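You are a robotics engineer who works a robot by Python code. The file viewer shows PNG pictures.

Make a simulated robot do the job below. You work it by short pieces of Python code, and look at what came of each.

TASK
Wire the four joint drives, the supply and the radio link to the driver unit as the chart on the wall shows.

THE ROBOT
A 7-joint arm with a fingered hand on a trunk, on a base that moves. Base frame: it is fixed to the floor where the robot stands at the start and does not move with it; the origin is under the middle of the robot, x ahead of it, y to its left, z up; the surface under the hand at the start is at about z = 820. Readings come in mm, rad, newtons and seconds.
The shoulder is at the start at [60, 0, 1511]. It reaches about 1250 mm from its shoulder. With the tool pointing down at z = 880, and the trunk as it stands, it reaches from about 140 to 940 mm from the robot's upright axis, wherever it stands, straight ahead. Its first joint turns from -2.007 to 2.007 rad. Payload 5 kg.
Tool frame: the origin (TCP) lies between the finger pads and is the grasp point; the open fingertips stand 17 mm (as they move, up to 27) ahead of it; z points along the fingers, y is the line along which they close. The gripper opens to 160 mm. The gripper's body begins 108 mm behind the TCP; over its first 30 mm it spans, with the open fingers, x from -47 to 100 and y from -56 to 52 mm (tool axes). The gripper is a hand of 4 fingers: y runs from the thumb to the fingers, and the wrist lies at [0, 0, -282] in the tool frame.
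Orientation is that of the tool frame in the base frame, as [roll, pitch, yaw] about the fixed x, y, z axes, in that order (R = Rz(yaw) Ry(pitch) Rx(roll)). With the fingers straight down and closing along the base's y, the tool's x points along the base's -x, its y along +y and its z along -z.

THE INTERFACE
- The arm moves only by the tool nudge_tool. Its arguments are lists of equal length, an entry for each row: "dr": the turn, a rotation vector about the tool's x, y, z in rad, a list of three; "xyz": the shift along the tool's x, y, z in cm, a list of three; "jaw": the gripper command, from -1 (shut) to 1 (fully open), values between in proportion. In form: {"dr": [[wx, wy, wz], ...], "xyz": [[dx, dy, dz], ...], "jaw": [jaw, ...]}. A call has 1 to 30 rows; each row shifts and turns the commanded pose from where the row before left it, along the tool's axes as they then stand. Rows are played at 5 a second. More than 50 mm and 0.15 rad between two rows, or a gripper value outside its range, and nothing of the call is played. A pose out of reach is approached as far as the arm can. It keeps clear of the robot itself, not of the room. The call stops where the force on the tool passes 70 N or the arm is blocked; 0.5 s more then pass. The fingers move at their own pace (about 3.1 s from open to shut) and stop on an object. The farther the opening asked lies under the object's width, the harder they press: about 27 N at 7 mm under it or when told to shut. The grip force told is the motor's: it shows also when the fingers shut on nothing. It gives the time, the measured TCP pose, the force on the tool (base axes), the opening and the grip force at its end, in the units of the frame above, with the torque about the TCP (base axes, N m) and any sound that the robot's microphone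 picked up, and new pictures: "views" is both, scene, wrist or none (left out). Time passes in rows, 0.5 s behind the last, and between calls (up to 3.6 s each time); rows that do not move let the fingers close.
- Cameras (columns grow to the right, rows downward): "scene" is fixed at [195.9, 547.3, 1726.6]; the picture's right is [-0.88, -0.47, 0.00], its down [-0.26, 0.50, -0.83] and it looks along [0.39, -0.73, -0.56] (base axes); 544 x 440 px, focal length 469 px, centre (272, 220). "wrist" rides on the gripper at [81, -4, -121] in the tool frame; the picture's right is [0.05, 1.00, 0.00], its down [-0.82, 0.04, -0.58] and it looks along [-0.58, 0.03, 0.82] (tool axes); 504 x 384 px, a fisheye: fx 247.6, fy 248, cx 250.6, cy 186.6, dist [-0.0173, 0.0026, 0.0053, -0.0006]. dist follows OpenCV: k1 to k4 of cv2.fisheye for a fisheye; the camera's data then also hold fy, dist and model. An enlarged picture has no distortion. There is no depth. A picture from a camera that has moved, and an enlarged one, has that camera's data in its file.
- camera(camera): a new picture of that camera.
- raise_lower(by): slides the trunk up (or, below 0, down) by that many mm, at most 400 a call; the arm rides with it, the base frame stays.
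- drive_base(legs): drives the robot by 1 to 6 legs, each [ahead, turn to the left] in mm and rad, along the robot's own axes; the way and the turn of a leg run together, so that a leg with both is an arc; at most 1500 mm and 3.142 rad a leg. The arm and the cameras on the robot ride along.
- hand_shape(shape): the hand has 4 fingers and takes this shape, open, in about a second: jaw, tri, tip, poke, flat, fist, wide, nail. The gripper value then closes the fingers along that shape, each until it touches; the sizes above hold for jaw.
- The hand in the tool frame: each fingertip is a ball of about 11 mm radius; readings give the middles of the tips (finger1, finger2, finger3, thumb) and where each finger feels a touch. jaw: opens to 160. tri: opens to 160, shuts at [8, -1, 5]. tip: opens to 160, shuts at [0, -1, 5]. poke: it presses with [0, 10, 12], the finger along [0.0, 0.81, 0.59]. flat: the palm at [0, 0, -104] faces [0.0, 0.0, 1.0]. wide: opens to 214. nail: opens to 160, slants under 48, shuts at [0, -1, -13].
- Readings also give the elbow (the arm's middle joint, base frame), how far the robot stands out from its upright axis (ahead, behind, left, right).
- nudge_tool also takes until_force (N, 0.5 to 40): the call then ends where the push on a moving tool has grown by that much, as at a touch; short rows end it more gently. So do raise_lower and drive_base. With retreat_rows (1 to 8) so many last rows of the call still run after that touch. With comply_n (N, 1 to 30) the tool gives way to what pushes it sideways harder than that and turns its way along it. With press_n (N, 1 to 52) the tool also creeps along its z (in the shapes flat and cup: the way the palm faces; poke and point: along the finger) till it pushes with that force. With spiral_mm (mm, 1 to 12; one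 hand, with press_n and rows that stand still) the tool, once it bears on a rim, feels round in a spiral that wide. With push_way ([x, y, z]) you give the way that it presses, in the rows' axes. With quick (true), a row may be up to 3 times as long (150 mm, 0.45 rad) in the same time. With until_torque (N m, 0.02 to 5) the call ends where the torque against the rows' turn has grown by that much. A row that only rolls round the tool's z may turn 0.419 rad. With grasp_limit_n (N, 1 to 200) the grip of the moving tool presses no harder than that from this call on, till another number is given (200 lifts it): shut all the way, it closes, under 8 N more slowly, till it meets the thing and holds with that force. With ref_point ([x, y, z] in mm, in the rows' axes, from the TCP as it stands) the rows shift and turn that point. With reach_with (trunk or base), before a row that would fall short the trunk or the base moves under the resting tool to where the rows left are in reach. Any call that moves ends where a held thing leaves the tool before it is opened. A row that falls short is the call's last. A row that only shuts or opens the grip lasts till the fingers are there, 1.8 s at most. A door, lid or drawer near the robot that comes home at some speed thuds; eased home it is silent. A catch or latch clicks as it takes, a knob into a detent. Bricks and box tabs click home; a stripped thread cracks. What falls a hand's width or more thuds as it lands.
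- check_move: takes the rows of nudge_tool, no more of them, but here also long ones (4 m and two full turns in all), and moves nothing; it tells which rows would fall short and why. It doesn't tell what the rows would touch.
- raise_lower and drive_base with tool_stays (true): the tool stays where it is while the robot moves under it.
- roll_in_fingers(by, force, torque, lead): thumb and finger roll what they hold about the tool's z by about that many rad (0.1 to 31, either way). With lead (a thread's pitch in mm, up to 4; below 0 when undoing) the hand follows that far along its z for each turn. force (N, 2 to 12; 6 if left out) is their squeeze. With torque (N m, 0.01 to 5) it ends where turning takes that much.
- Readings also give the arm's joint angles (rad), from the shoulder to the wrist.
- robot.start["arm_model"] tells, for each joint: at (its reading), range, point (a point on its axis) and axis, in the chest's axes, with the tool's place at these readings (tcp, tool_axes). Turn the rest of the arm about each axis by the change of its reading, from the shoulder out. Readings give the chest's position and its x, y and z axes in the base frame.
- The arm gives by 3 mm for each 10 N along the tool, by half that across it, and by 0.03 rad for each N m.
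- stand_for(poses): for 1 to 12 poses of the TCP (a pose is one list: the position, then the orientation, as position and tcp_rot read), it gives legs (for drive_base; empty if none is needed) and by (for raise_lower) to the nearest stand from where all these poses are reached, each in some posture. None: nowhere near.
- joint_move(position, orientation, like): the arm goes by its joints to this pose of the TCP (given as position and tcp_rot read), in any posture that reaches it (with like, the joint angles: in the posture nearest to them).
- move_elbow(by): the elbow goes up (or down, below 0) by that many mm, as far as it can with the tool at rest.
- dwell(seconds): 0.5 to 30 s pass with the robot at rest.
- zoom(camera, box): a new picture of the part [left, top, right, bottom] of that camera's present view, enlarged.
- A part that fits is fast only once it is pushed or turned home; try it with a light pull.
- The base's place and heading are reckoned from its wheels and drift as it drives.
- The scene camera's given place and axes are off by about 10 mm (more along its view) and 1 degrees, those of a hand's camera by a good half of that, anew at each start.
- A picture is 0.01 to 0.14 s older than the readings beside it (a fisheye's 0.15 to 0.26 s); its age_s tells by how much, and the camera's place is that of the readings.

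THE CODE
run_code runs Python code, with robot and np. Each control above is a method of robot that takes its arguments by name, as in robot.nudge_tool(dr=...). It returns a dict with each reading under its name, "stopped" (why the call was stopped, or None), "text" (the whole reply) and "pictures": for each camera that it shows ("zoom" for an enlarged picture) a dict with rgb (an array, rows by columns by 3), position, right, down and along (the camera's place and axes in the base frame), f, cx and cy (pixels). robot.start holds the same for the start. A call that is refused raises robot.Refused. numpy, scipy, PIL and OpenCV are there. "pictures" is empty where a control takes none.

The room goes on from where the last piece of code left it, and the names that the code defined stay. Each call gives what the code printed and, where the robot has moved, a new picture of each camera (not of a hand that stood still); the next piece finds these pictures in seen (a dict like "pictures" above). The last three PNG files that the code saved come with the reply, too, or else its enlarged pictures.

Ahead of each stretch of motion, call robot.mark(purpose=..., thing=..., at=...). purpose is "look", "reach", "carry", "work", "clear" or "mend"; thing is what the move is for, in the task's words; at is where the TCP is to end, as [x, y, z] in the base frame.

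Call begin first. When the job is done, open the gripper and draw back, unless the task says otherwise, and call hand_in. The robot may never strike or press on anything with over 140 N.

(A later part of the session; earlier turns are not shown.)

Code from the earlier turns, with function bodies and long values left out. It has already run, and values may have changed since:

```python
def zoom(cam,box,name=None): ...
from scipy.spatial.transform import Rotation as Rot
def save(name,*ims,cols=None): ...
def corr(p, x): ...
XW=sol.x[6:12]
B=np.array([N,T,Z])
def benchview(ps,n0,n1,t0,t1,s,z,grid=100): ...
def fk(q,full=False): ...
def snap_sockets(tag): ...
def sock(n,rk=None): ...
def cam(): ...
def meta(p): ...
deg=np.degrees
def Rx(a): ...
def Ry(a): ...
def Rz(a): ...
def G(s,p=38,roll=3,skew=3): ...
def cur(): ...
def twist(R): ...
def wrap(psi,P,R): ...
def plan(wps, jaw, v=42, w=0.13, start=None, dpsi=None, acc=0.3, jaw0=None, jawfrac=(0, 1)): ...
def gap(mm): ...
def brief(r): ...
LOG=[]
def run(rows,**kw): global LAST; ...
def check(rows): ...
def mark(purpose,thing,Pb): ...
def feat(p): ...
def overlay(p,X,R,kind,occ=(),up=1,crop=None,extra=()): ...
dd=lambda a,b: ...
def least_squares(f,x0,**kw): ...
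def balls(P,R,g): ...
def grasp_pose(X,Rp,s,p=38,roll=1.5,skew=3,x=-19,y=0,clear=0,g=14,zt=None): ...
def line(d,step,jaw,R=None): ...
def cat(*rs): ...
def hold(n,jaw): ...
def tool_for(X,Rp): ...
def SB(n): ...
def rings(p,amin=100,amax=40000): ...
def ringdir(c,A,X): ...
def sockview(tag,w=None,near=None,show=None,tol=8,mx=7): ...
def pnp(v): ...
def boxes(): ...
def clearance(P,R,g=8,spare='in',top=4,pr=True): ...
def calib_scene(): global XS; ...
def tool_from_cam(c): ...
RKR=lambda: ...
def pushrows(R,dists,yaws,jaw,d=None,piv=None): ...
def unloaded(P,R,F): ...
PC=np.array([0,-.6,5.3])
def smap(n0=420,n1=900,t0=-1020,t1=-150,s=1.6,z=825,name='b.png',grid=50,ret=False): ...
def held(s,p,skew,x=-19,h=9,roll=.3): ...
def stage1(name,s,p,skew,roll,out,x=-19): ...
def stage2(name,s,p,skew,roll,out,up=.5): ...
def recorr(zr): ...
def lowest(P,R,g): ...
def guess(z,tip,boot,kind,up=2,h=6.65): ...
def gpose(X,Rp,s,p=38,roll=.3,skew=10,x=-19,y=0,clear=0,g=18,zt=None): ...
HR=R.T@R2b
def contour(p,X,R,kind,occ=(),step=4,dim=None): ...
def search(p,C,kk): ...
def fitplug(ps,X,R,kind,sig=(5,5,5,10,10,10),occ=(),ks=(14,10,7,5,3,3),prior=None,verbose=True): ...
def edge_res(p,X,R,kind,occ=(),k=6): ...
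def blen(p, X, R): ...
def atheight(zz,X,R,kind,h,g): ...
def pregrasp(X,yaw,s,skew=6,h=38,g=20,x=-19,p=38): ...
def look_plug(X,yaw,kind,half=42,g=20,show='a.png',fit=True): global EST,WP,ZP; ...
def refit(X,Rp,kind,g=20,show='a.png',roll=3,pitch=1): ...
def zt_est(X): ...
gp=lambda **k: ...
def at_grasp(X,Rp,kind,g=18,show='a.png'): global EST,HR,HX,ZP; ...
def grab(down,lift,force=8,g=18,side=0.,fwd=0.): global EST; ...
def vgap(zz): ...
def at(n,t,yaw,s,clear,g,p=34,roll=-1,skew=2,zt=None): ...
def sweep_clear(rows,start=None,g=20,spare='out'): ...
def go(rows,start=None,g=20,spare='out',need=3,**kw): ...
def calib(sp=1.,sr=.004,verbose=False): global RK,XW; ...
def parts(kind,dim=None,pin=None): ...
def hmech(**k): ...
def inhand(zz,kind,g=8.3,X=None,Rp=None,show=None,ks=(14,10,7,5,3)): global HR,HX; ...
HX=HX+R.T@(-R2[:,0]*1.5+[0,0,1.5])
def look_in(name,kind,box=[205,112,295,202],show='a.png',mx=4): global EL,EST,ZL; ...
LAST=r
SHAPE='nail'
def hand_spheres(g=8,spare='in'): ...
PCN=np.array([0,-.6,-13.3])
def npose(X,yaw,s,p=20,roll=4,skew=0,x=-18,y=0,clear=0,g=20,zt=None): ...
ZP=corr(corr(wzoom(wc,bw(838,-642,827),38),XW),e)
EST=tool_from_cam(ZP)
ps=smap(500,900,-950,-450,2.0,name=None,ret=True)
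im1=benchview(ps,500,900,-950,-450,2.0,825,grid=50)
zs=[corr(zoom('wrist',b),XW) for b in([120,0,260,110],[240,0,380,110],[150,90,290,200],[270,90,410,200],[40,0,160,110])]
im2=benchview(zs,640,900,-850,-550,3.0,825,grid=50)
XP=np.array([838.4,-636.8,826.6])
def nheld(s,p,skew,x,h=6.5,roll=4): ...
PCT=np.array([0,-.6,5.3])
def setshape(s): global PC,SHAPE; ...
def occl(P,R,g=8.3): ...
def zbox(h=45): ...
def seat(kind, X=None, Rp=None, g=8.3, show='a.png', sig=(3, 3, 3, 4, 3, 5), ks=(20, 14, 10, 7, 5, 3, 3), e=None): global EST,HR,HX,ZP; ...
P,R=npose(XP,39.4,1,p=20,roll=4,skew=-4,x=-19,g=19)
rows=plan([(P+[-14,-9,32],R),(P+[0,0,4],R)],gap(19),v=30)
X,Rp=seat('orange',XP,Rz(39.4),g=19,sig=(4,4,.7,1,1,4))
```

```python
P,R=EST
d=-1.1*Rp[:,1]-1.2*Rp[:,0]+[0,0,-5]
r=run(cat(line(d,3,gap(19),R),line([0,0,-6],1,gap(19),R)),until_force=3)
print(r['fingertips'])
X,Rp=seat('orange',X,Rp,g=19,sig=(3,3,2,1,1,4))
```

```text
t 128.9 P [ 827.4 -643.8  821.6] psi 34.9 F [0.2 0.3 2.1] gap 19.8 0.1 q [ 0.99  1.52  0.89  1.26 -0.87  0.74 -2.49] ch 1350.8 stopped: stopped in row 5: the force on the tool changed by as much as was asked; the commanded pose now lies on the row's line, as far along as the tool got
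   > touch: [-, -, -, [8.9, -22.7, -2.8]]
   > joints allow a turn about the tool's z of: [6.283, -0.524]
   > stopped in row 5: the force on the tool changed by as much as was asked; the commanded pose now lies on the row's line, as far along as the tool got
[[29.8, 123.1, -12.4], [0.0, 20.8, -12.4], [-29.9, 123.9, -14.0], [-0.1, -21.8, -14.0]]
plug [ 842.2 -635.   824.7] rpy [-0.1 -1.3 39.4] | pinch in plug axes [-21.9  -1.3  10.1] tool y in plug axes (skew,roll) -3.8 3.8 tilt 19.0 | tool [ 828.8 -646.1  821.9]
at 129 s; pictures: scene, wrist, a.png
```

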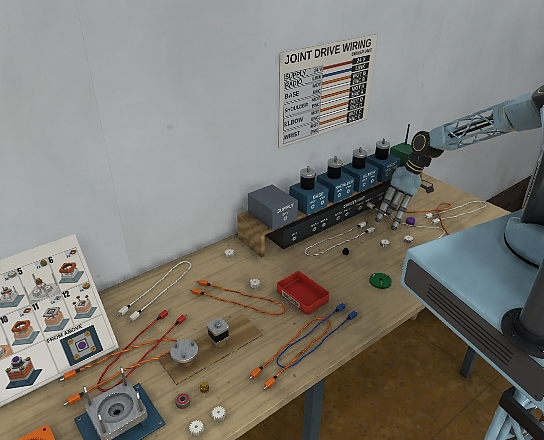

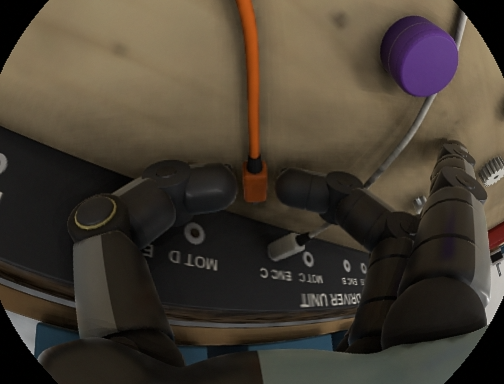

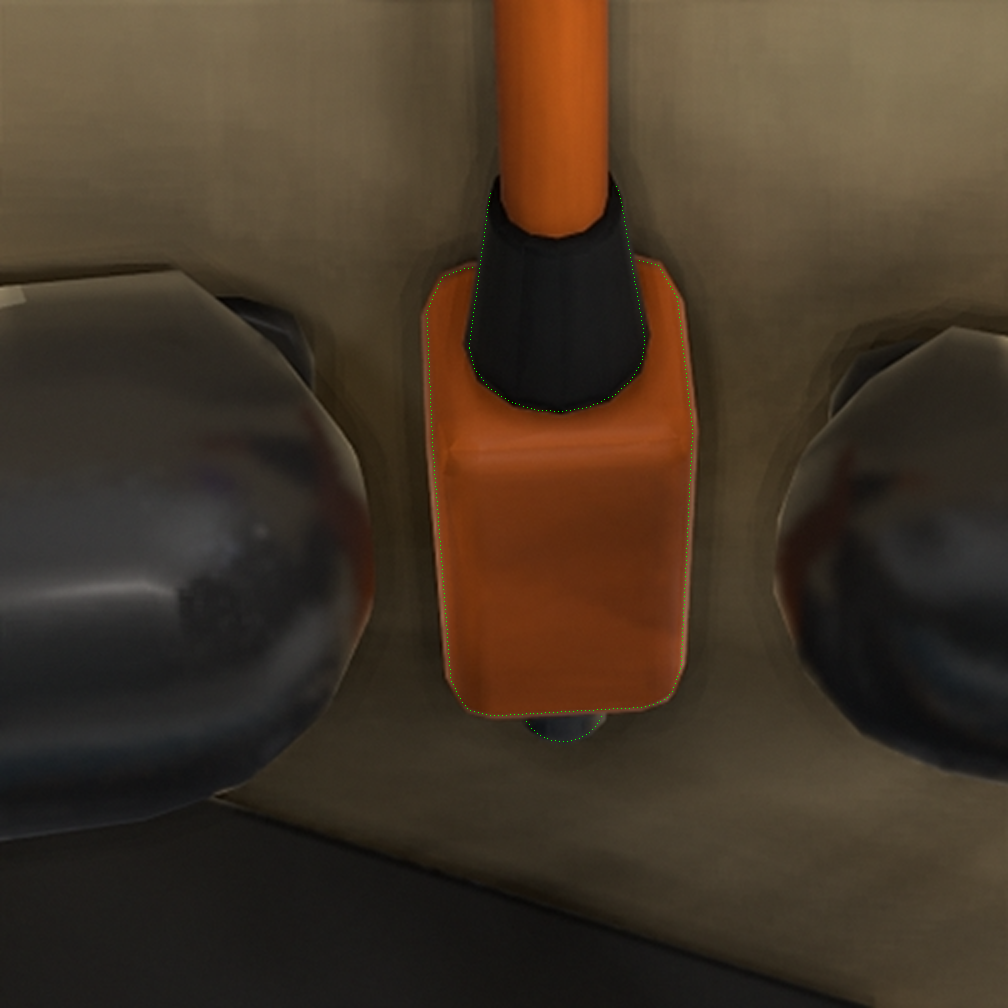

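```python
P,R=EST
dn=(R.T@np.array([0,0,-1.])).tolist()
r=run(cat(hold(4,gap(19)),hold(2,-1)),press_n=5,push_way=dn,grasp_limit_n=10)
print(r['fingertips'])
r=run(line([-6,-5,14],5,-1,R))
print(r['fingertips'])
X,Rp=seat('orange',g=9,sig=(3,3,3,3,3,4))
```

```text
t 131.2 P [ 826.7 -641.9  821.4] psi 34.6 F [-0.7  1.5  6.1] gap 9.1 10.0 q [ 0.99  1.53  0.89  1.24 -0.86  0.76 -2.49] ch 1350.8 stopped: None
   > mean force: [-0.16, -0.31, 4.16]
   > touch: [[33.4, 115.8, 0.3], [-0.2, 5.3, -13.2], -, [1.0, -8.0, -12.8]]
   > joints allow a turn about the tool's z of: [6.283, -0.524]
[[29.9, 116.3, -8.1], [-0.5, 13.9, -12.2], [-30.6, 109.2, -1.8], [0.5, -18.8, -15.3]]
t 132.5 P [ 821.9 -648.9  834.4] psi 34.8 F [-0.4  0.1  1.7] gap 8.7 9.5 q [ 1.01  1.51  0.89  1.28 -0.86  0.75 -2.49] ch 1350.8 stopped: None
   > touch: [[34.3, 100.5, 10.1], [-0.3, 5.3, -12.0], -, [0.8, -7.9, -13.7]]
   > joints allow a turn about the tool's z of: [6.283, -0.524]
[[29.9, 101.5, 1.7], [-0.5, 13.9, -12.2], [-30.4, 97.2, 3.9], [0.5, -18.8, -15.3]]
plug [ 834.2 -639.7  836.3] rpy [ 1.  -1.3 37.3] | pinch in plug axes [-21.3  -0.6   9.2] tool y in plug axes (skew,roll) -1.9 3.1 tilt 19.0 | tool [ 820.4 -649.5  832.6]
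at 132 s; pictures: scene, wrist, a.png
```

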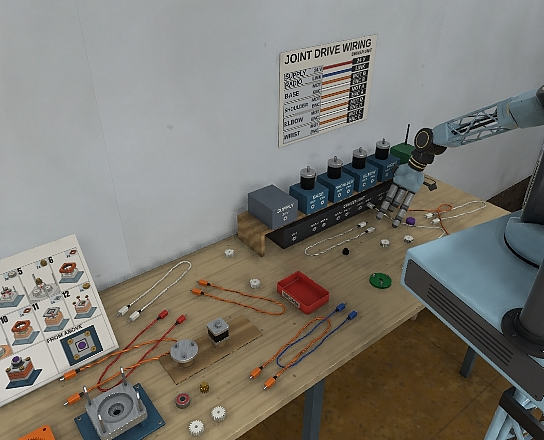

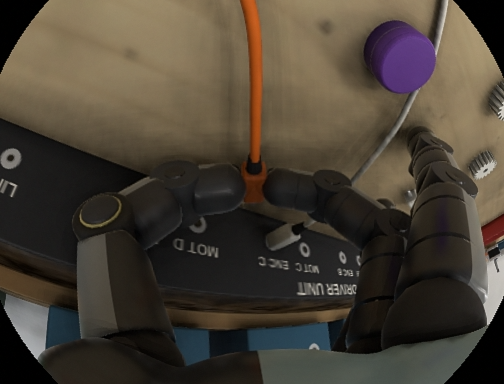

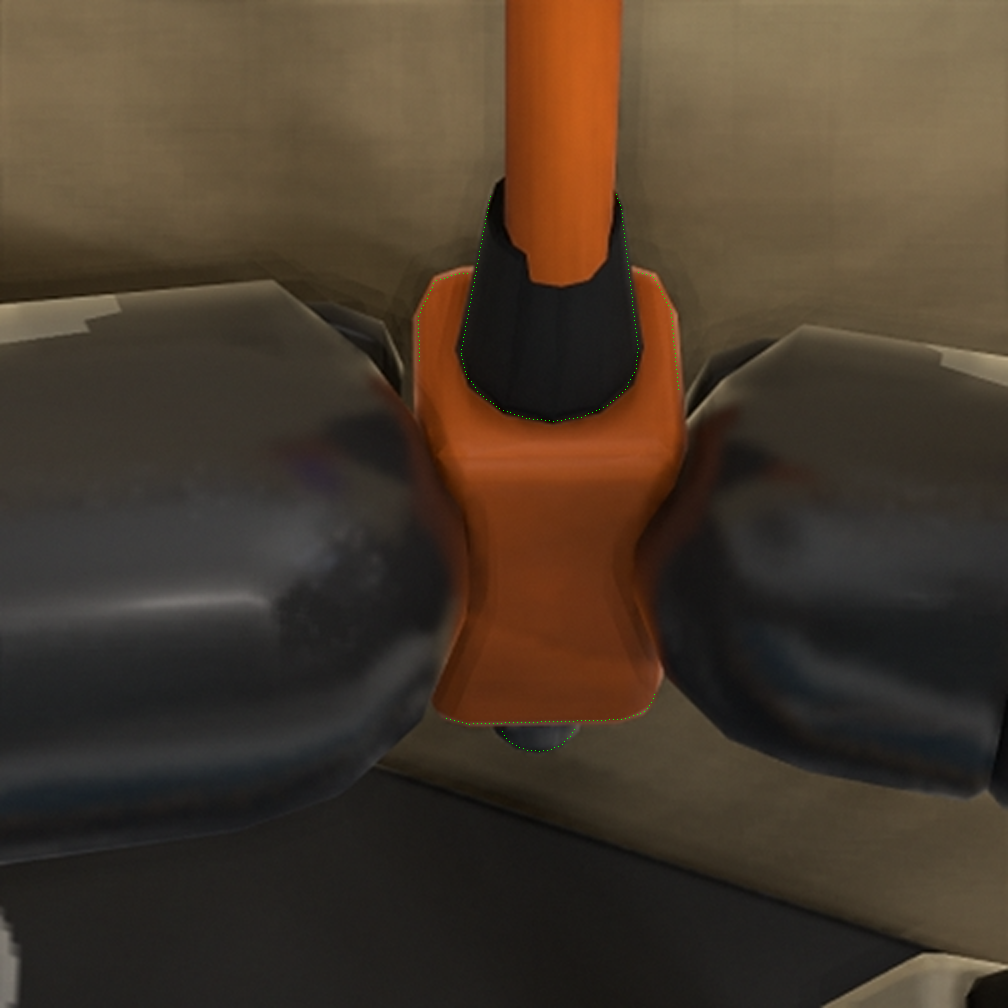

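```python
def wedge(r=None):
    r=r or LAST;t=r.get('touch');f=np.array(r['fingertips'])
    if t is None: print('no touch');return
    o=[]
    for i,sg in((1,-1),(3,1)):
        try:
            d=np.array(t[i],float)-f[i];o.append('%s x %.0f z %.0f deg (r %.1f)'%('f2' if i==1 else 'th',deg(np.arctan2(d[0],sg*d[1])),deg(np.arctan2(d[2],sg*d[1])),np.linalg.norm(d)))
        except Exception: o.append('-')
    print('   wedge:',' | '.join(o))
print(LAST.get('touch'));wedge()
HX=HX+ (np.array([81,-4,-121.])-HX)/np.linalg.norm(np.array([81,-4,-121.])-HX)*3.0
print(HR.T@(PC-HX))
Xt=np.array([759,-706,827.]);Rt=Rz(80)@Rx(6)@Ry(5)
Pt,Rtool=tool_for(Xt,Rt)
P0,R0=EST
mark('carry','orange cable plug',Pt)
rows=plan([(P0+[-6,-8,32],None),((P0+Pt)/2+[8,-8,42],None),(Pt+[0,0,26],Rtool)],-1,start=(P0,R0),v=25,w=.09)
r=go(rows,start=EST,g=9,spare='in',need=0,grasp_limit_n=16);wedge()
X,Rp=seat('orange',g=9,sig=(3,3,3,3,3,4))
```

```text
[[34.3, 100.5, 10.1], [-0.3, 5.3, -12.0], None, [0.8, -7.9, -13.7]]
   wedge: f2 x 1 z 1 deg (r 8.6) | th x 2 z 8 deg (r 11.0)
[-18.8  -0.6   7.6]
path clearance [-1, 6, 6, 3, 3, 5, 10, 18, 23, 24, 22]
11 rows: would fall short: row 9, 10, 11 (row 9: joint 7 at its end (1 is at the shoulder); short by 13.0 mm and 0.07 rad; another posture of the arm reaches the last pose; with reach_with the robot looks for a place from which the rows are in reach)
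fingertips at the last pose, as now bent (base frame): [[293.0, -930.0, 857.0], [381.0, -963.0, 864.0], [334.0, -887.0, 868.0], [407.0, -982.0, 862.0]]
NOT RUN
   wedge: f2 x 1 z 1 deg (r 8.6) | th x 2 z 8 deg (r 11.0)
plug [ 833.8 -640.1  836.6] rpy [ 1.  -1.1 37.2] | pinch in plug axes [-20.8  -0.6   8.8] tool y in plug axes (skew,roll) -1.8 3.1 tilt 19.2 | tool [ 820.4 -649.5  832.6]
at 132 s; pictures: scene, wrist, a.png
```

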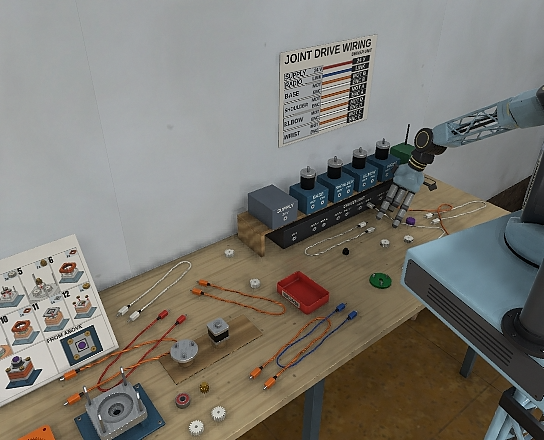

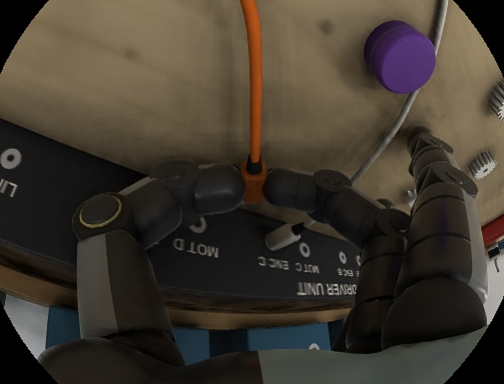

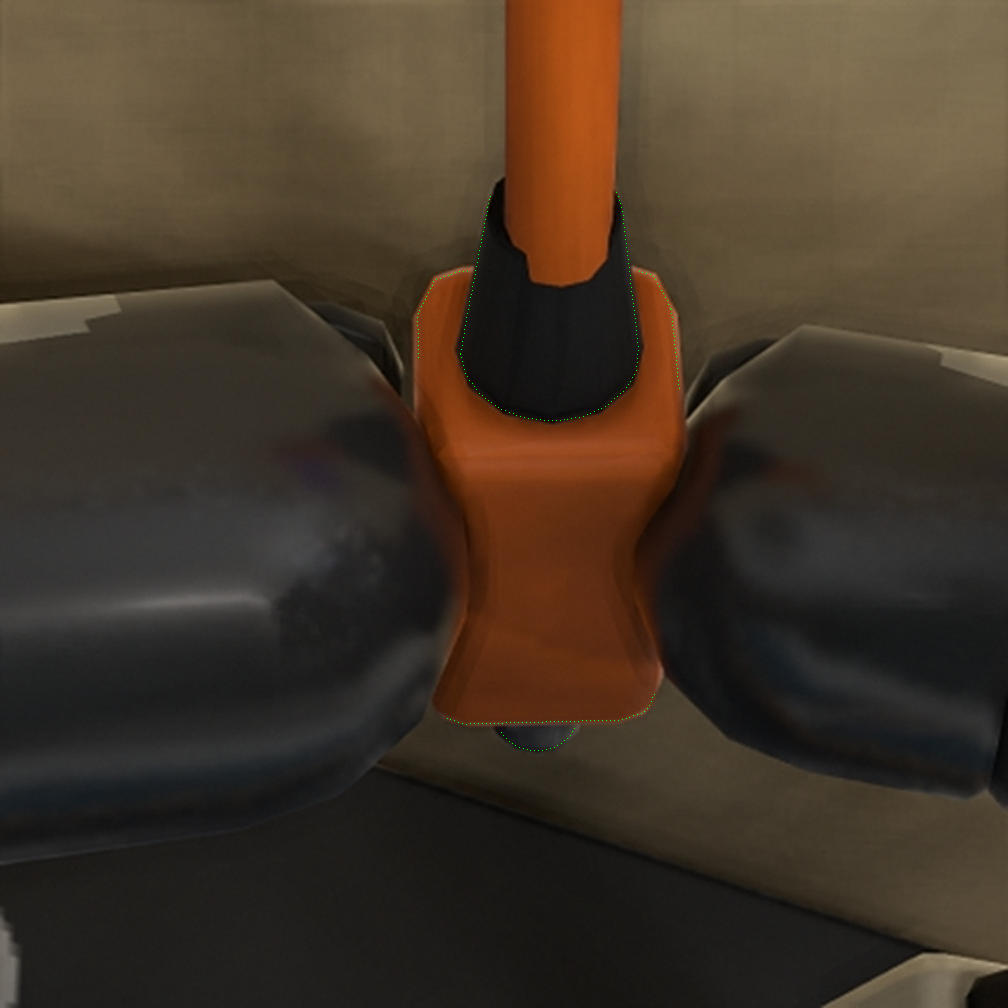

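```python
HX=HX+ (np.array([81,-4,-121.])-HX)/np.linalg.norm(np.array([81,-4,-121.])-HX)*2.5
Xt=np.array([815,-662,826.7]);Rt=Rz(-4)@Rx(3)@Ry(3)
Pt,Rtool=tool_for(Xt,Rt)
P0,R0=EST
mark('carry','orange cable plug',Pt)
rows=plan([((P0+Pt)/2+[-4,0,16],None),(Pt+[0,0,13],Rtool)],-1,start=(P0,R0),v=25,w=.09)
r=go(rows,start=EST,g=9,spare='in',need=-3);wedge();print(r['ft_torque'],r['fingertips'])
X,Rp=seat('orange',g=9,sig=(3,3,3,3,3,4))
```

```text
path clearance [-6, -3, 1, 3, 5, 7, 7, 6, 4, 2, 1]
11 rows: every row is in reach
fingertips at the last pose, as now bent (base frame): [[486.0, -828.0, 836.0], [462.0, -918.0, 849.0], [533.0, -863.0, 851.0], [445.0, -946.0, 849.0]]
t 135.1 P [ 799.3 -659.6  835.8] psi -6.4 F [-0.3 -0.7 -1.3] gap 8.1 4.4 q [ 0.89  1.3   0.57  1.47 -0.78  0.4  -1.68] ch 1350.8 stopped: None
   > touch: [-, [0.0, 5.9, -10.9], -, [0.5, -7.1, -11.9]]
   > joints allow a turn about the tool's z of: [6.109, -1.571]
   wedge: f2 x -4 z -3 deg (r 8.0) | th x 1 z 10 deg (r 11.5)
[0.0, -0.02, 0.03] [[30.8, 97.9, 3.3], [0.6, 13.9, -10.5], [-29.9, 97.0, 3.1], [0.3, -18.4, -13.9]]
plug [ 817.4 -660.9  837.6] rpy [ 3.6  2.5 -2.7] | pinch in plug axes [-20.8  -0.5   9.5] tool y in plug axes (skew,roll) -2.6 2.1 tilt 18.9 | tool [ 800.9 -659.6  835.3]
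at 135 s; pictures: scene, wrist, a.png
```

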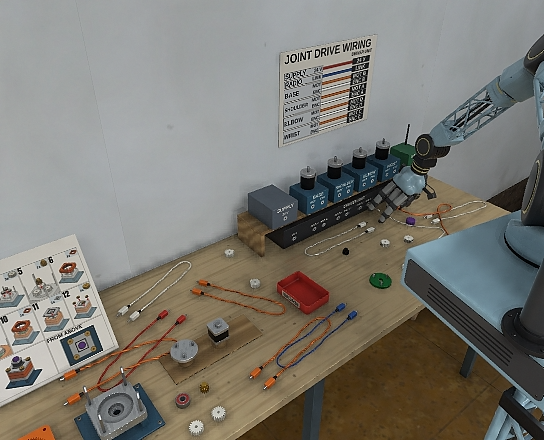

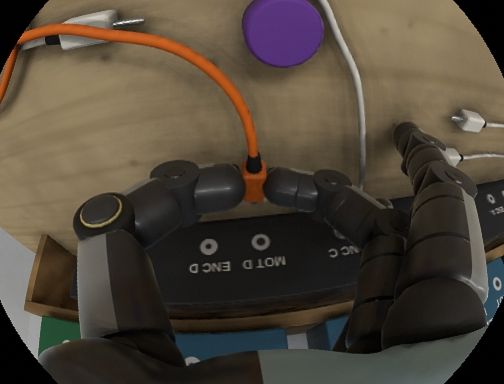

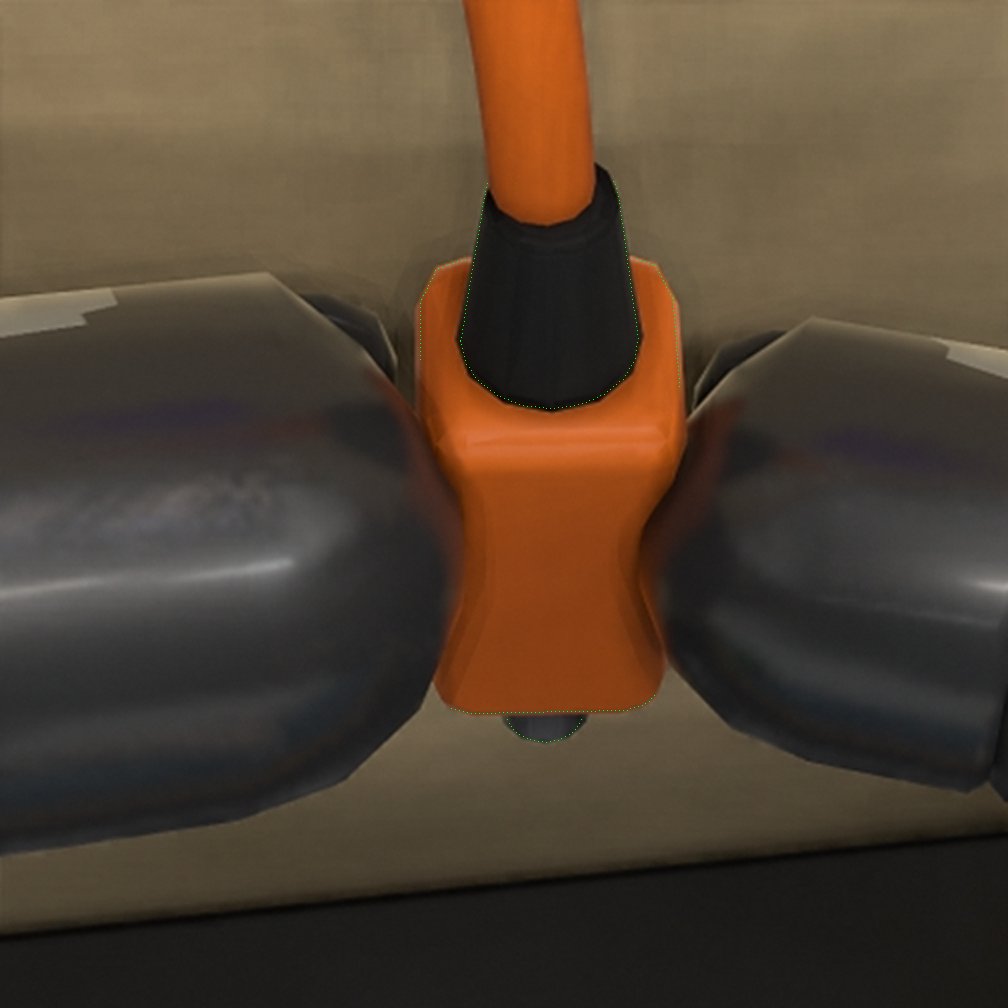

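```python
for l in LOG:
    if l.get('finger_force',0)>0.5 or l.get('finger_gap',99)<14:
        f=np.array(l['fingertips']);t=l.get('touch')
        print(l['t'],l.get('shape'),'gap',l['finger_gap'],'N',l['finger_force'],'F',np.round(B@np.array(l['force']),1),'f2',f[1],'th',f[3],'touch',None if t is None else (t[1],t[3]), (l['stopped'] or '')[:40])
```

```text
40.0 tip gap 8.3 N 12.4 F [1.4 0.2 3.8] f2 [-0.3 13.2  6.5] th [ -0.1 -17.6   5. ] touch ([-1.9, 5.9, 8.3], [-1.6, -6.8, 7.7]) 
42.0 tip gap 8.3 N 12.2 F [-0.5  0.4 -0.1] f2 [-0.3 13.2  6.5] th [ -0.1 -17.6   5. ] touch ([-1.9, 6.0, 8.8], [-1.7, -7.3, 7.4]) 
45.3 tip gap 8.3 N 8.2 F [-0.7  0.5 -0.3] f2 [ 0.  14.3  6. ] th [ -0.1 -17.6   5. ] touch ([-1.9, 6.1, 8.2], [-2.6, -6.8, 6.6]) 
46.7 tip gap 7.5 N 11.9 F [ 0.8 -0.1  0. ] f2 [-0.3 13.3  6.1] th [ -0.3 -15.6   4.4] touch ([-2.5, 6.1, 8.2], [-2.5, -7.1, 7.5]) 
48.2 tip gap 7.5 N 11.5 F [ 0.2 -0.  -0.2] f2 [-0.3 13.3  6.1] th [ -0.3 -15.6   4.4] touch ([-1.7, 6.0, 9.0], [-1.8, -5.8, 8.3]) 
50.8 tip gap 7.5 N 11.5 F [-0.4 -0.4  0.1] f2 [-0.3 13.3  6.1] th [ -0.3 -15.6   4.4] touch ([-1.7, 6.1, 8.4], [-2.4, -7.1, 8.0]) stopped in row 11: the force on the tool
53.4 tip gap 8.2 N 12.0 F [-10.3   1.3   4.8] f2 [-0.3 13.3  6.1] th [  0.6 -14.6   2.6] touch ([-3.2, 6.7, 9.1], [-1.6, -7.2, 8.2]) 
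58.5 tip gap 2.6 N 7.7 F [-0.4  0.7 -0.5] f2 [-0.2 10.3  6.1] th [ -0.1 -14.9   4.6] touch ([0.0, 2.0, 7.2], [2.1, -5.7, 7.9]) 
60.8 tip gap 3.1 N 18.1 F [-12.6   1.    0. ] f2 [-0.2 10.3  6.1] th [ -0.1 -13.9   2.8] touch ([1.2, 1.9, 7.5], [3.4, -5.4, 6.6]) 
62.2 tip gap 1.3 N 8.6 F [1.1 0.3 0.6] f2 [-0.2 10.3  6.1] th [  0.3 -13.9   3.8] touch ([-0.1, 1.8, 8.4], [0.4, -4.1, 7.9]) 
63.4 tip gap 0.1 N 18.1 F [ 5.4 -0.5  0.3] f2 [-0.2 10.3  6.1] th [  0.3 -14.    4.3] touch ([0.0, 1.8, 8.5], [0.1, -3.8, 6.6]) 
78.6 tip gap 8.3 N 9.0 F [ 0.  -0.5 -0.2] f2 [ 0.4 13.7  5.6] th [  0.1 -16.9   3.9] touch ([-1.6, 6.1, 7.4], [-1.4, -7.2, 7.7]) 
81.6 tip gap 0.1 N 8.8 F [-0.1 -0.4 -0.1] f2 [0.8 7.9 6.6] th [  0.5 -12.6   5. ] touch None stopped in row 13: the held thing left t
90.8 tip gap 7.7 N 3.4 F [ 0.6 -0.3  0.5] f2 [ 0.  12.7  5.2] th [ -0.2 -18.4   5. ] touch ([-0.7, 5.3, 7.2], [-0.9, -8.0, 6.7]) 
94.7 tip gap 6.2 N 3.9 F [ 0.  0. -1.] f2 [-0.2 12.9  7.3] th [  0.1 -18.2   4.3] touch ([-2.5, 5.0, 7.7], [-2.3, -7.8, 8.7]) 
115.1 tip gap 10.7 N 12.0 F [-1.4  0.9  5. ] f2 [-0.2 14.   4.5] th [  0.5 -16.7   2.7] touch ([1.9, 6.6, 6.2], [2.1, -7.4, 7.0]) 
117.8 tip gap 10.9 N 8.7 F [0.2 0.4 0.1] f2 [-0.2 14.   4.5] th [  0.1 -17.3   3.4] touch ([1.2, 5.5, 6.4], [3.0, -6.9, 6.7]) 
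131.2 nail gap 9.1 N 10.0 F [-0.7  1.5  6.1] f2 [ -0.5  13.9 -12.2] th [  0.5 -18.8 -15.3] touch ([-0.2, 5.3, -13.2], [1.0, -8.0, -12.8]) 
132.5 nail gap 8.7 N 9.5 F [-0.4  0.1  1.7] f2 [ -0.5  13.9 -12.2] th [  0.5 -18.8 -15.3] touch ([-0.3, 5.3, -12.0], [0.8, -7.9, -13.7]) 
135.1 nail gap 8.1 N 4.4 F [-0.3 -0.7 -1.3] f2 [  0.6  13.9 -10.5] th [  0.3 -18.4 -13.9] touch ([0.0, 5.9, -10.9], [0.5, -7.1, -11.9])
at 135 s; pictures: none, as the robot has not moved
```

```python
P0,R0=EST
mark('carry','orange cable plug',P0+[10,0,-11])
r=run(cat(line([10,0,-6],4,-1,R0),line([0,0,-6],1,-1,R0)),until_force=6);wedge();print(r['fingertips'])
X,Rp=seat('orange',g=9,sig=(3,3,3,3,3,4))
```

```text
t 137.3 P [ 811.6 -659.3  825.7] psi -6.5 F [-0.2  0.6  4.3] gap 8.1 10.0 q [ 0.88  1.34  0.59  1.42 -0.77  0.43 -1.7 ] ch 1350.8 stopped: None
   > touch: [[33.2, 100.4, 9.3], [-0.9, 4.8, -11.6], -, [1.6, -8.1, -12.3]]
   > joints allow a turn about the tool's z of: [6.109, -1.571]
   wedge: f2 x -7 z 1 deg (r 8.6) | th x 14 z 18 deg (r 9.1)
[[29.5, 101.9, 1.4], [0.1, 13.3, -11.7], [-30.1, 95.2, 4.1], [-0.5, -16.5, -15.1]]
plug [ 828.6 -661.5  826.7] rpy [ 7.6  3.5 -2.9] | pinch in plug axes [-21.1  -0.3  10.1] tool y in plug axes (skew,roll) -2.4 -1.0 tilt 19.9 | tool [ 812.  -660.4  825.3]
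at 138 s; pictures: scene, wrist, a.png
```

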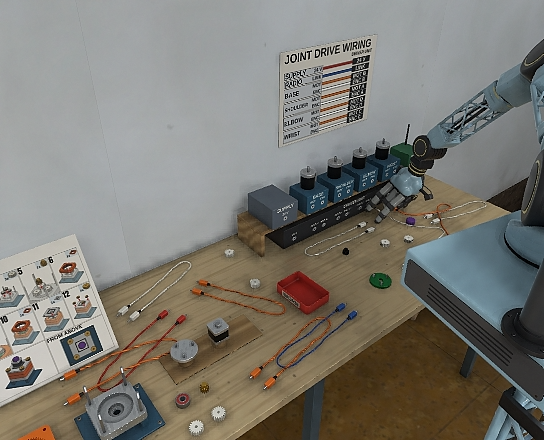

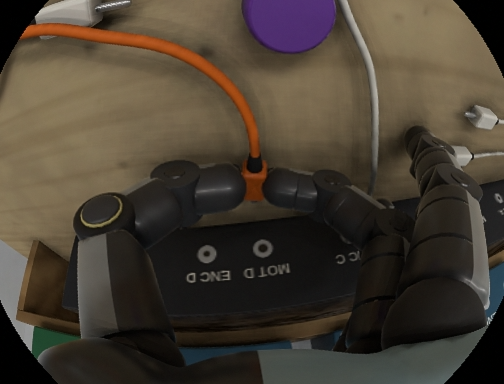

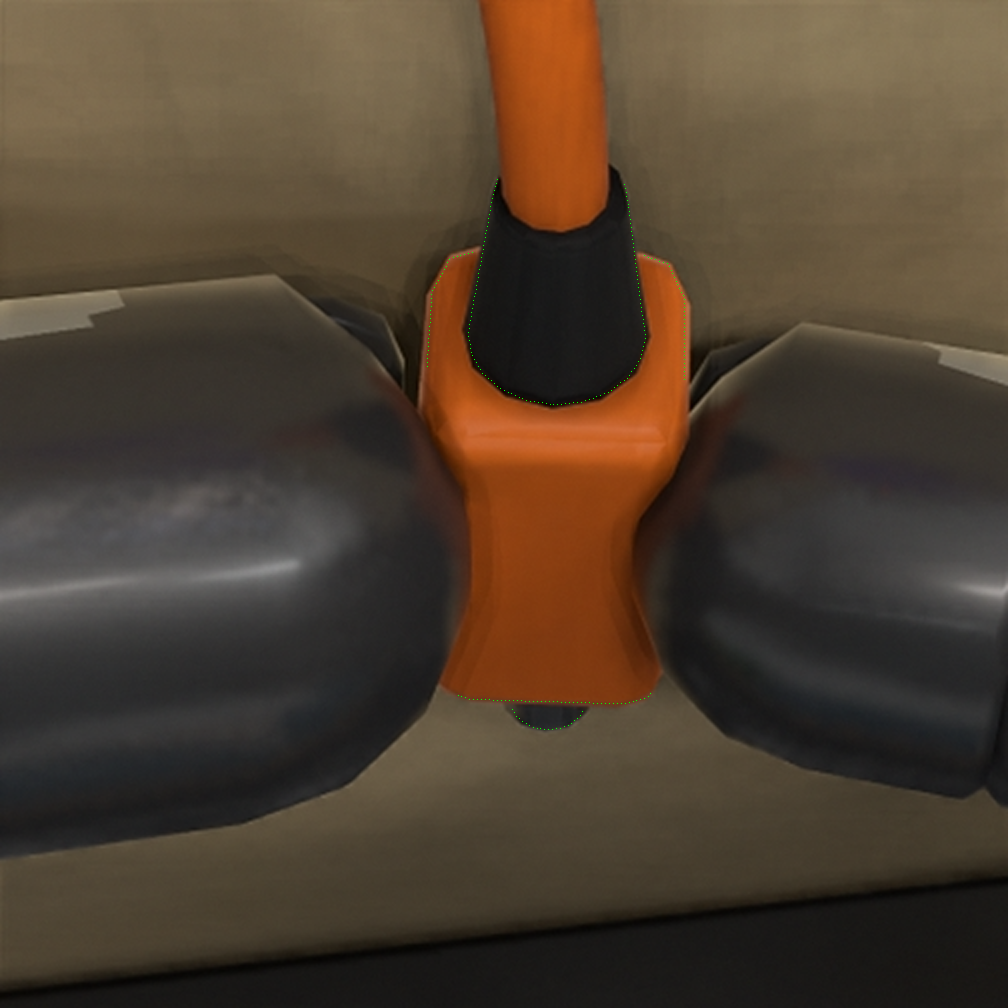

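```python
def hand_spheres(g=8,spare='in'):
    S=[]
    def cap(a,b,ra,rb,nm,k=5):
        for f_ in np.linspace(0,1,k): S.append((np.array(a,float)*(1-f_)+np.array(b,float)*f_,ra*(1-f_)+rb*f_,nm))
    h=g/2
    if SHAPE=='tip':
        F=[(h+10,6),(h+29,-16),(55+h*.3,-53),(37,-110)];Th=[(-h-12.5,4.5),(-h-23,-18),(-56-h*.4,-50),(-33,-108)];nf=(h+8.5,17.7);nt=(-h-14.5,18.)
    else:
        F=[(h+10.0,-12.0),(h+34.5,-21),(62+h*.4,-55),(37,-110)];Th=[(-h-13,-14.3),(-h-35.5,-20),(-65-h*.5,-51),(-33,-108)];nf=(h+3.5,-2.8);nt=(-h-3,-4.6)
    for J,rr,nm in((F,(9.7,10.5,12,13),'f2'),(Th,(12.6,13,15,16),'th')):
        for i in range(3): cap((0,*J[i]),(0,*J[i+1]),rr[i],rr[i+1],nm)
    for x in(-7,0,7): S.append((np.array([x,*nt]),1.3,'thnail'));S.append((np.array([x*.85,*nf]),1.2,'f2nail'))
    for x in(-30.2,30.2):
        for md in (['in','out'] if spare=='both' else [spare]):
            J=[(95,4.0),(93.5,-19),(78,-56),(37,-110)] if md=='in' else [(124,-14.5),(111,-29),(89,-62),(37,-110)]
            for a,b,ra,rb in zip(J[:-1],J[1:],(9.7,10.3,12),(10.3,12,13)): cap((x,*a),(x,*b),ra,rb,'spare')
            for dx in(-6,6): S.append((np.array([x+dx,*((101,14.3) if md=='in' else (134,-11))]),1.2,'sparenail'))
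    for x in(-28,0,28):
        for y in(-34,0,32):
            for z_ in(-120,-148): S.append((np.array([x,y,z_],float),21,'palm'))
    for z_ in(-128,-150): S.append((np.array([-56,0,z_],float),13,'box'))
    S.append((np.array([90,-2,-138.]),17,'cam'));S.append((np.array([65,-2,-140.]),7,'cam'))
    for z_,r_ in((-190,33),(-230,45),(-282,52)): S.append((np.array([0,0,z_],float),r_,'wrist'))
    return np.array([s[0] for s in S]),np.array([s[1] for s in S]),[s[2] for s in S]
for p in(21,24):
  for sk in(9,11,13):
    for ro in(15,22,28):
        hx,hr=nheld(1,p,sk,-20.5,h=7.5,roll=3);Rt=RKR()@Rx(ro)@hr.T
        for out in(3,):
            P=SB('lDM')+[-out,0,0]-Rt@hx;print(p,sk,ro,out,end='');clearance(P,Rt,9,'in',top=4)
print('stage 2')
for p in(21,24):
  for sk in(7,10):
    for ro in(12,20):
        Rt=RKR()@G(1,p,ro,sk);P=SB('lDM')+[-33,0,0]-Rt@PC;print(p,sk,ro,end='');clearance(P,Rt,3,'in',top=4)
```

```text
21 9 15 3   clear: spare/driver -5.2, sparenail/driver -4.9, box/drv-180 -1.5, th/driver 6.7
21 9 22 3   clear: spare/driver -5.2, sparenail/driver -4.9, box/drv-180 -1.5, spare/drv-60 4.1
21 9 28 3   clear: spare/driver -2.5, box/drv-180 -1.5, spare/drv-60 0.9, sparenail/driver 1.7
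21 11 15 3   clear: spare/driver -1.7, box/drv-180 -1.6, sparenail/driver -1.1, th/driver 5.3
21 11 22 3   clear: spare/driver -1.7, box/drv-180 -1.6, sparenail/driver -1.1, th/driver 5.3
21 11 28 3   clear: box/drv-180 -1.6, spare/driver 0.2, sparenail/driver 2.1, th/table 3.1
21 13 15 3   clear: box/drv-180 -1.8, spare/driver 1.8, sparenail/driver 2.7, th/driver 3.9
21 13 22 3   clear: box/drv-180 -1.8, spare/driver 1.8, sparenail/driver 2.7, th/driver 3.9
21 13 28 3   clear: box/drv-180 -1.8, th/table 3.2, spare/driver 3.3, th/driver 3.9
24 9 15 3   clear: sparenail/driver -5.5, spare/driver -5.4, box/drv-180 5.1, th/driver 7.0
24 9 22 3   clear: sparenail/driver -5.5, spare/driver -5.4, spare/drv-60 4.3, box/drv-180 5.1
24 9 28 3   clear: spare/driver -1.4, spare/drv-60 1.1, th/table 2.9, sparenail/driver 3.7
24 11 15 3   clear: spare/driver -1.9, sparenail/driver -1.7, box/drv-180 4.9, th/driver 5.6
24 11 22 3   clear: spare/driver -1.9, sparenail/driver -1.7, box/drv-180 4.9, th/driver 5.6
24 11 28 3   clear: spare/driver 1.0, th/table 3.0, spare/drv-60 3.8, sparenail/driver 4.1
24 13 15 3   clear: spare/driver 1.6, sparenail/driver 2.1, th/driver 4.2, box/drv-180 4.7
24 13 22 3   clear: spare/driver 1.6, sparenail/driver 2.1, th/driver 4.2, box/drv-180 4.7
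24 13 28 3   clear: th/table 3.1, spare/driver 3.9, th/driver 4.2, box/drv-180 4.7
stage 2
21 7 12   clear: spare/driver 0.7, sparenail/driver 0.9, box/drv-180 5.8, sparenail/table 6.3
21 7 20   clear: spare/driver 0.3, sparenail/driver 0.6, box/drv-180 3.7, th/table 4.7
21 10 12   clear: box/drv-180 4.5, spare/driver 5.9, sparenail/table 6.3, sparenail/driver 6.5
21 10 20   clear: box/drv-180 1.5, th/table 4.7, spare/driver 5.3, sparenail/driver 6.1
24 7 12   clear: sparenail/driver 0.2, spare/driver 0.4, sparenail/table 5.2, spare/table 7.0
24 7 20   clear: sparenail/driver -0.1, spare/driver 0.0, th/table 4.6, box/drv-180 10.3
24 10 12   clear: sparenail/table 5.2, spare/driver 5.6, sparenail/driver 5.8, spare/table 7.0
24 10 20   clear: th/table 4.6, spare/driver 5.0, sparenail/driver 5.4, box/drv-180 8.1
at 138 s; pictures: none, as the robot has not moved
```

```python
P0,R0=EST
XP=np.array([826.7,-661.4,826.6])
P,R=npose(XP,-1,1,p=24,roll=3,skew=12,x=-19.5,g=21,clear=3)
mark('reach','orange cable plug',P)
rows=cat(hold(2,gap(22)),plan([(P,R)],gap(22),start=(P0,R0),v=20,w=.09))
r=go(rows,start=EST,g=21,spare='out',need=-3)
X,Rp=seat('orange',XP,Rz(0),g=22,sig=(5,5,.5,2,1,12),ks=(40,28,20,14,10,7,5,3,3))
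```

```text
path clearance [4, 4, 4, 4, 3, 3, 3, 2]
8 rows: every row is in reach
fingertips at the last pose, as now bent (base frame): [[466.0, -828.0, 814.0], [467.0, -921.0, 834.0], [519.0, -849.0, 835.0], [459.0, -950.0, 835.0]]
t 143.1 P [ 811.9 -658.3  825.9] psi 10.2 F [2.1 0.7 3.8] gap 22.8 0.1 q [ 1.    1.4   0.71  1.45 -0.88  0.38 -1.99] ch 1350.8 stopped: None
   > touch: [[33.7, 120.0, -3.5], -, -, -]
   > joints allow a turn about the tool's z of: [6.283, -1.222]
plug [ 825.9 -650.3  826.2] rpy [ 0.6  3.2 29.3] | pinch in plug axes [-21.9   0.9  10.4] tool y in plug axes (skew,roll) -18.3 3.6 tilt 26.4 | tool [ 812.  -657.8  825.6]
at 143 s; pictures: scene, wrist, a.png
```

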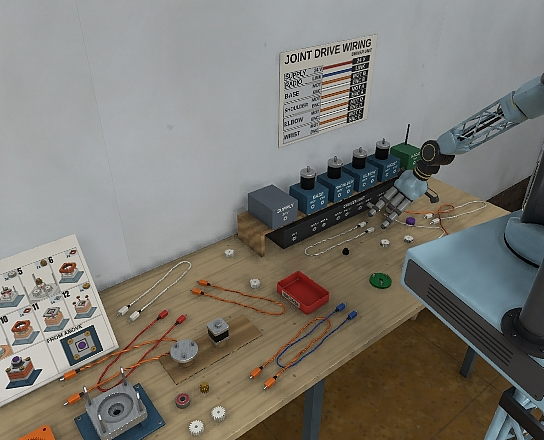

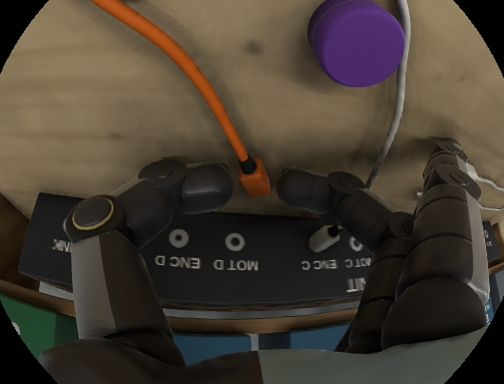

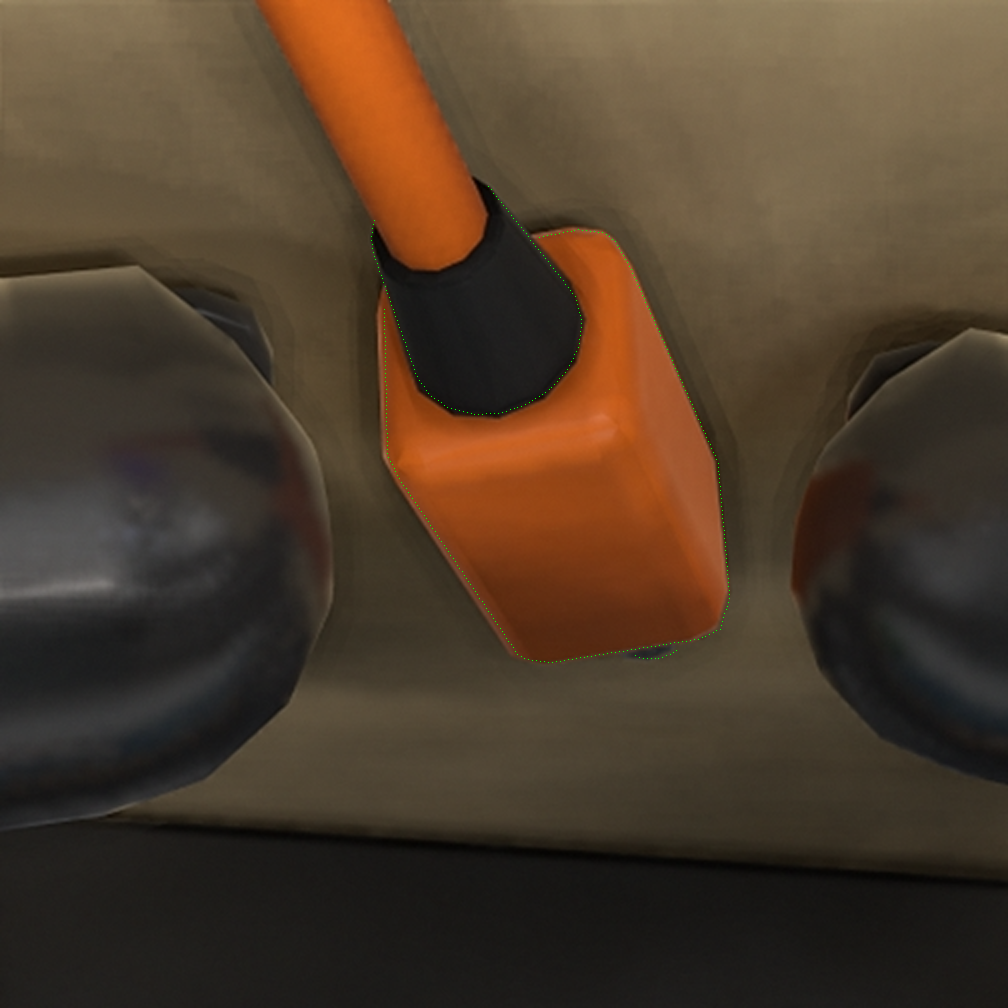

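```python
print(LAST['fingertips'])
P0,R0=EST
c=B@ZP['position'];XP=X+(c-X)/np.linalg.norm(c-X)*2.8;print(XP, Rp.T@(P0+R0@PC-XP))
P,R=npose(XP,29.3,1,p=23,roll=4,skew=12,x=-19.5,g=20,clear=1.5)
mark('reach','orange cable plug',P)
rows=plan([((P0+P)/2+[0,0,3],None),(P,R)],gap(22),start=(P0,R0),v=20,w=.11)
r=go(rows,start=EST,g=21,spare='out',need=-3);print(r['fingertips'])
X,Rp=seat('orange',X,Rp,g=22,sig=(3,3,.5,2,1,8),ks=(24,14,10,7,5,3,3))
```

```text
[[30.7, 120.2, -10.0], [-0.3, 20.2, -11.6], [-29.7, 122.6, -13.0], [-0.1, -24.4, -14.1]]
[ 823.6 -651.   827.6] [-19.4   0.4   9.1]
path clearance [4, 5, 6, 6, 5, 4, 2, 2]
8 rows: every row is in reach
fingertips at the last pose, as now bent (base frame): [[401.0, -826.0, 825.0], [457.0, -913.0, 832.0], [453.0, -810.0, 850.0], [469.0, -957.0, 831.0]]
t 145.2 P [ 808.9 -656.7  822.5] psi 40.6 F [1.2 0.1 6.3] gap 22.9 0.1 q [ 1.05  1.57  0.95  1.24 -0.87  0.8  -2.65] ch 1350.9 stopped: None
   > touch: [[33.8, 120.5, -4.5], -, -, [7.8, -24.1, -2.2]]
   > joints allow a turn about the tool's z of: [6.283, -0.349]
[[29.8, 121.0, -12.6], [-0.3, 20.2, -11.6], [-30.5, 122.7, -12.9], [0.1, -23.1, -15.0]]
plug [ 824.5 -651.3  825.4] rpy [-0.   4.1 28. ] | pinch in plug axes [-20.3   0.    6.8] tool y in plug axes (skew,roll) 13.6 2.7 tilt 25.8 | tool [ 810.  -656.2  821.5]
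at 145 s; pictures: scene, wrist, a.png
```

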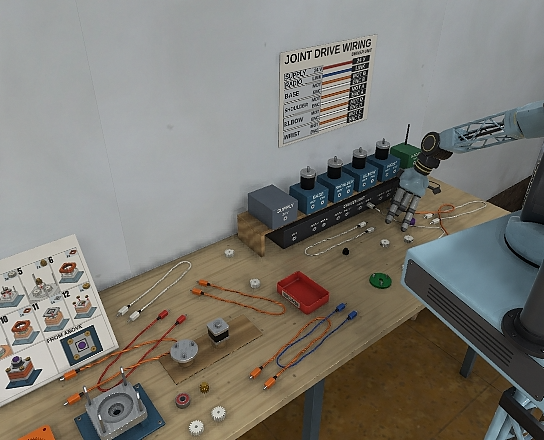

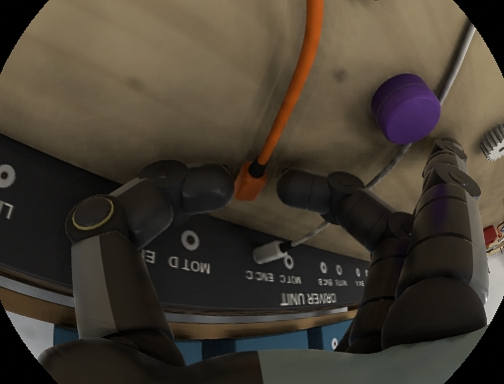

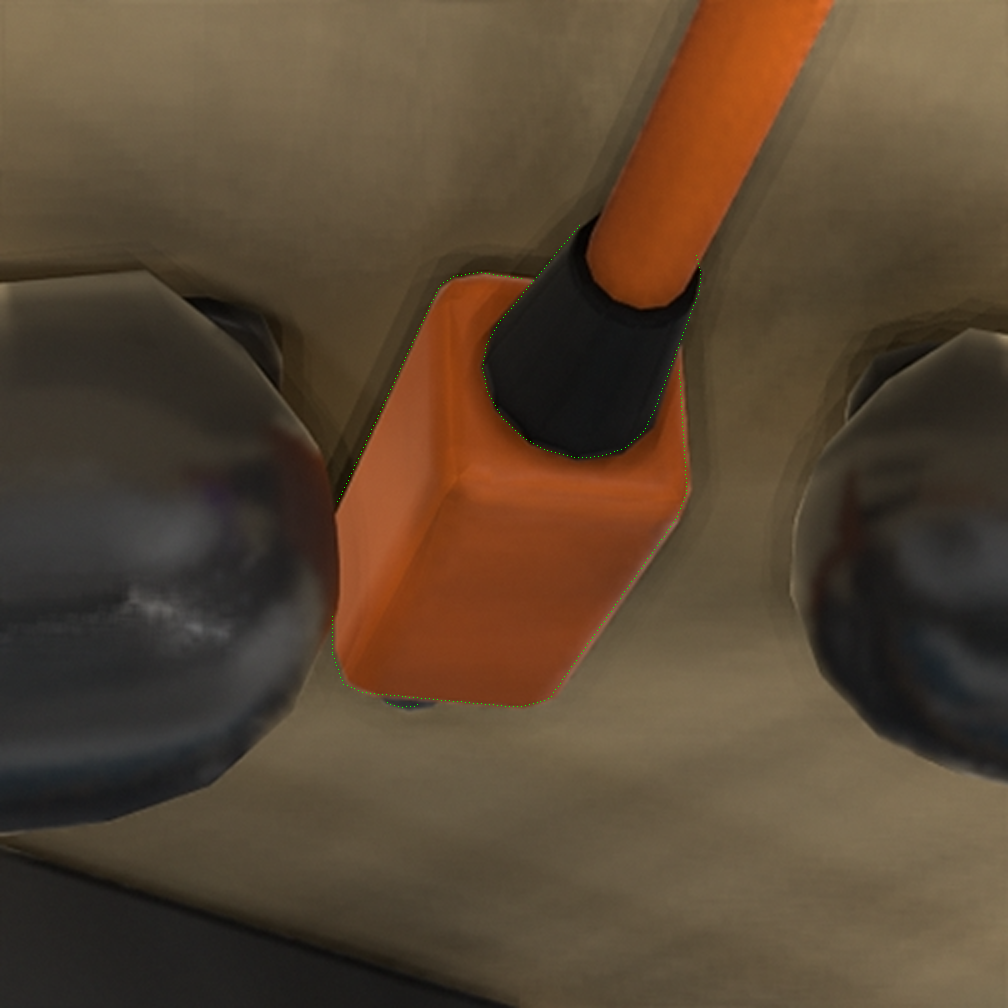

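```python
P0,R0=EST
rows=cat(line(-1.5*Rp[:,0]+[0,0,.3],3,gap(22),R0),hold(2,-1),line([0,0,16],5,-1,R0))
r=run(rows,grasp_limit_n=18);wedge();print(r['fingertips'])
X,Rp=seat('orange',g=9,sig=(3,3,3,4,4,6))
```

```text
t 147.9 P [ 808.9 -657.   835.6] psi 40.7 F [ 0.9 -0.3 -0.3] gap 8.1 7.6 q [ 1.07  1.54  0.95  1.28 -0.87  0.79 -2.64] ch 1350.7 stopped: None
   > touch: [-, [1.5, 4.5, -12.6], -, [-1.4, -7.8, -13.5]]
   > joints allow a turn about the tool's z of: [6.283, -0.524]
   wedge: f2 x 9 z 0 deg (r 8.3) | th x -10 z 2 deg (r 10.6)
[[30.1, 106.1, -1.2], [0.2, 12.7, -12.6], [-30.9, 105.2, 0.4], [0.5, -18.2, -13.9]]
plug [ 823.4 -647.1  841.8] rpy [ 1.1  3.1 36.6] | pinch in plug axes [-23.7  -0.7   6.1] tool y in plug axes (skew,roll) 5.1 1.7 tilt 25.8 | tool [ 808.2 -657.3  837. ]
at 148 s; pictures: scene, wrist, a.png
```

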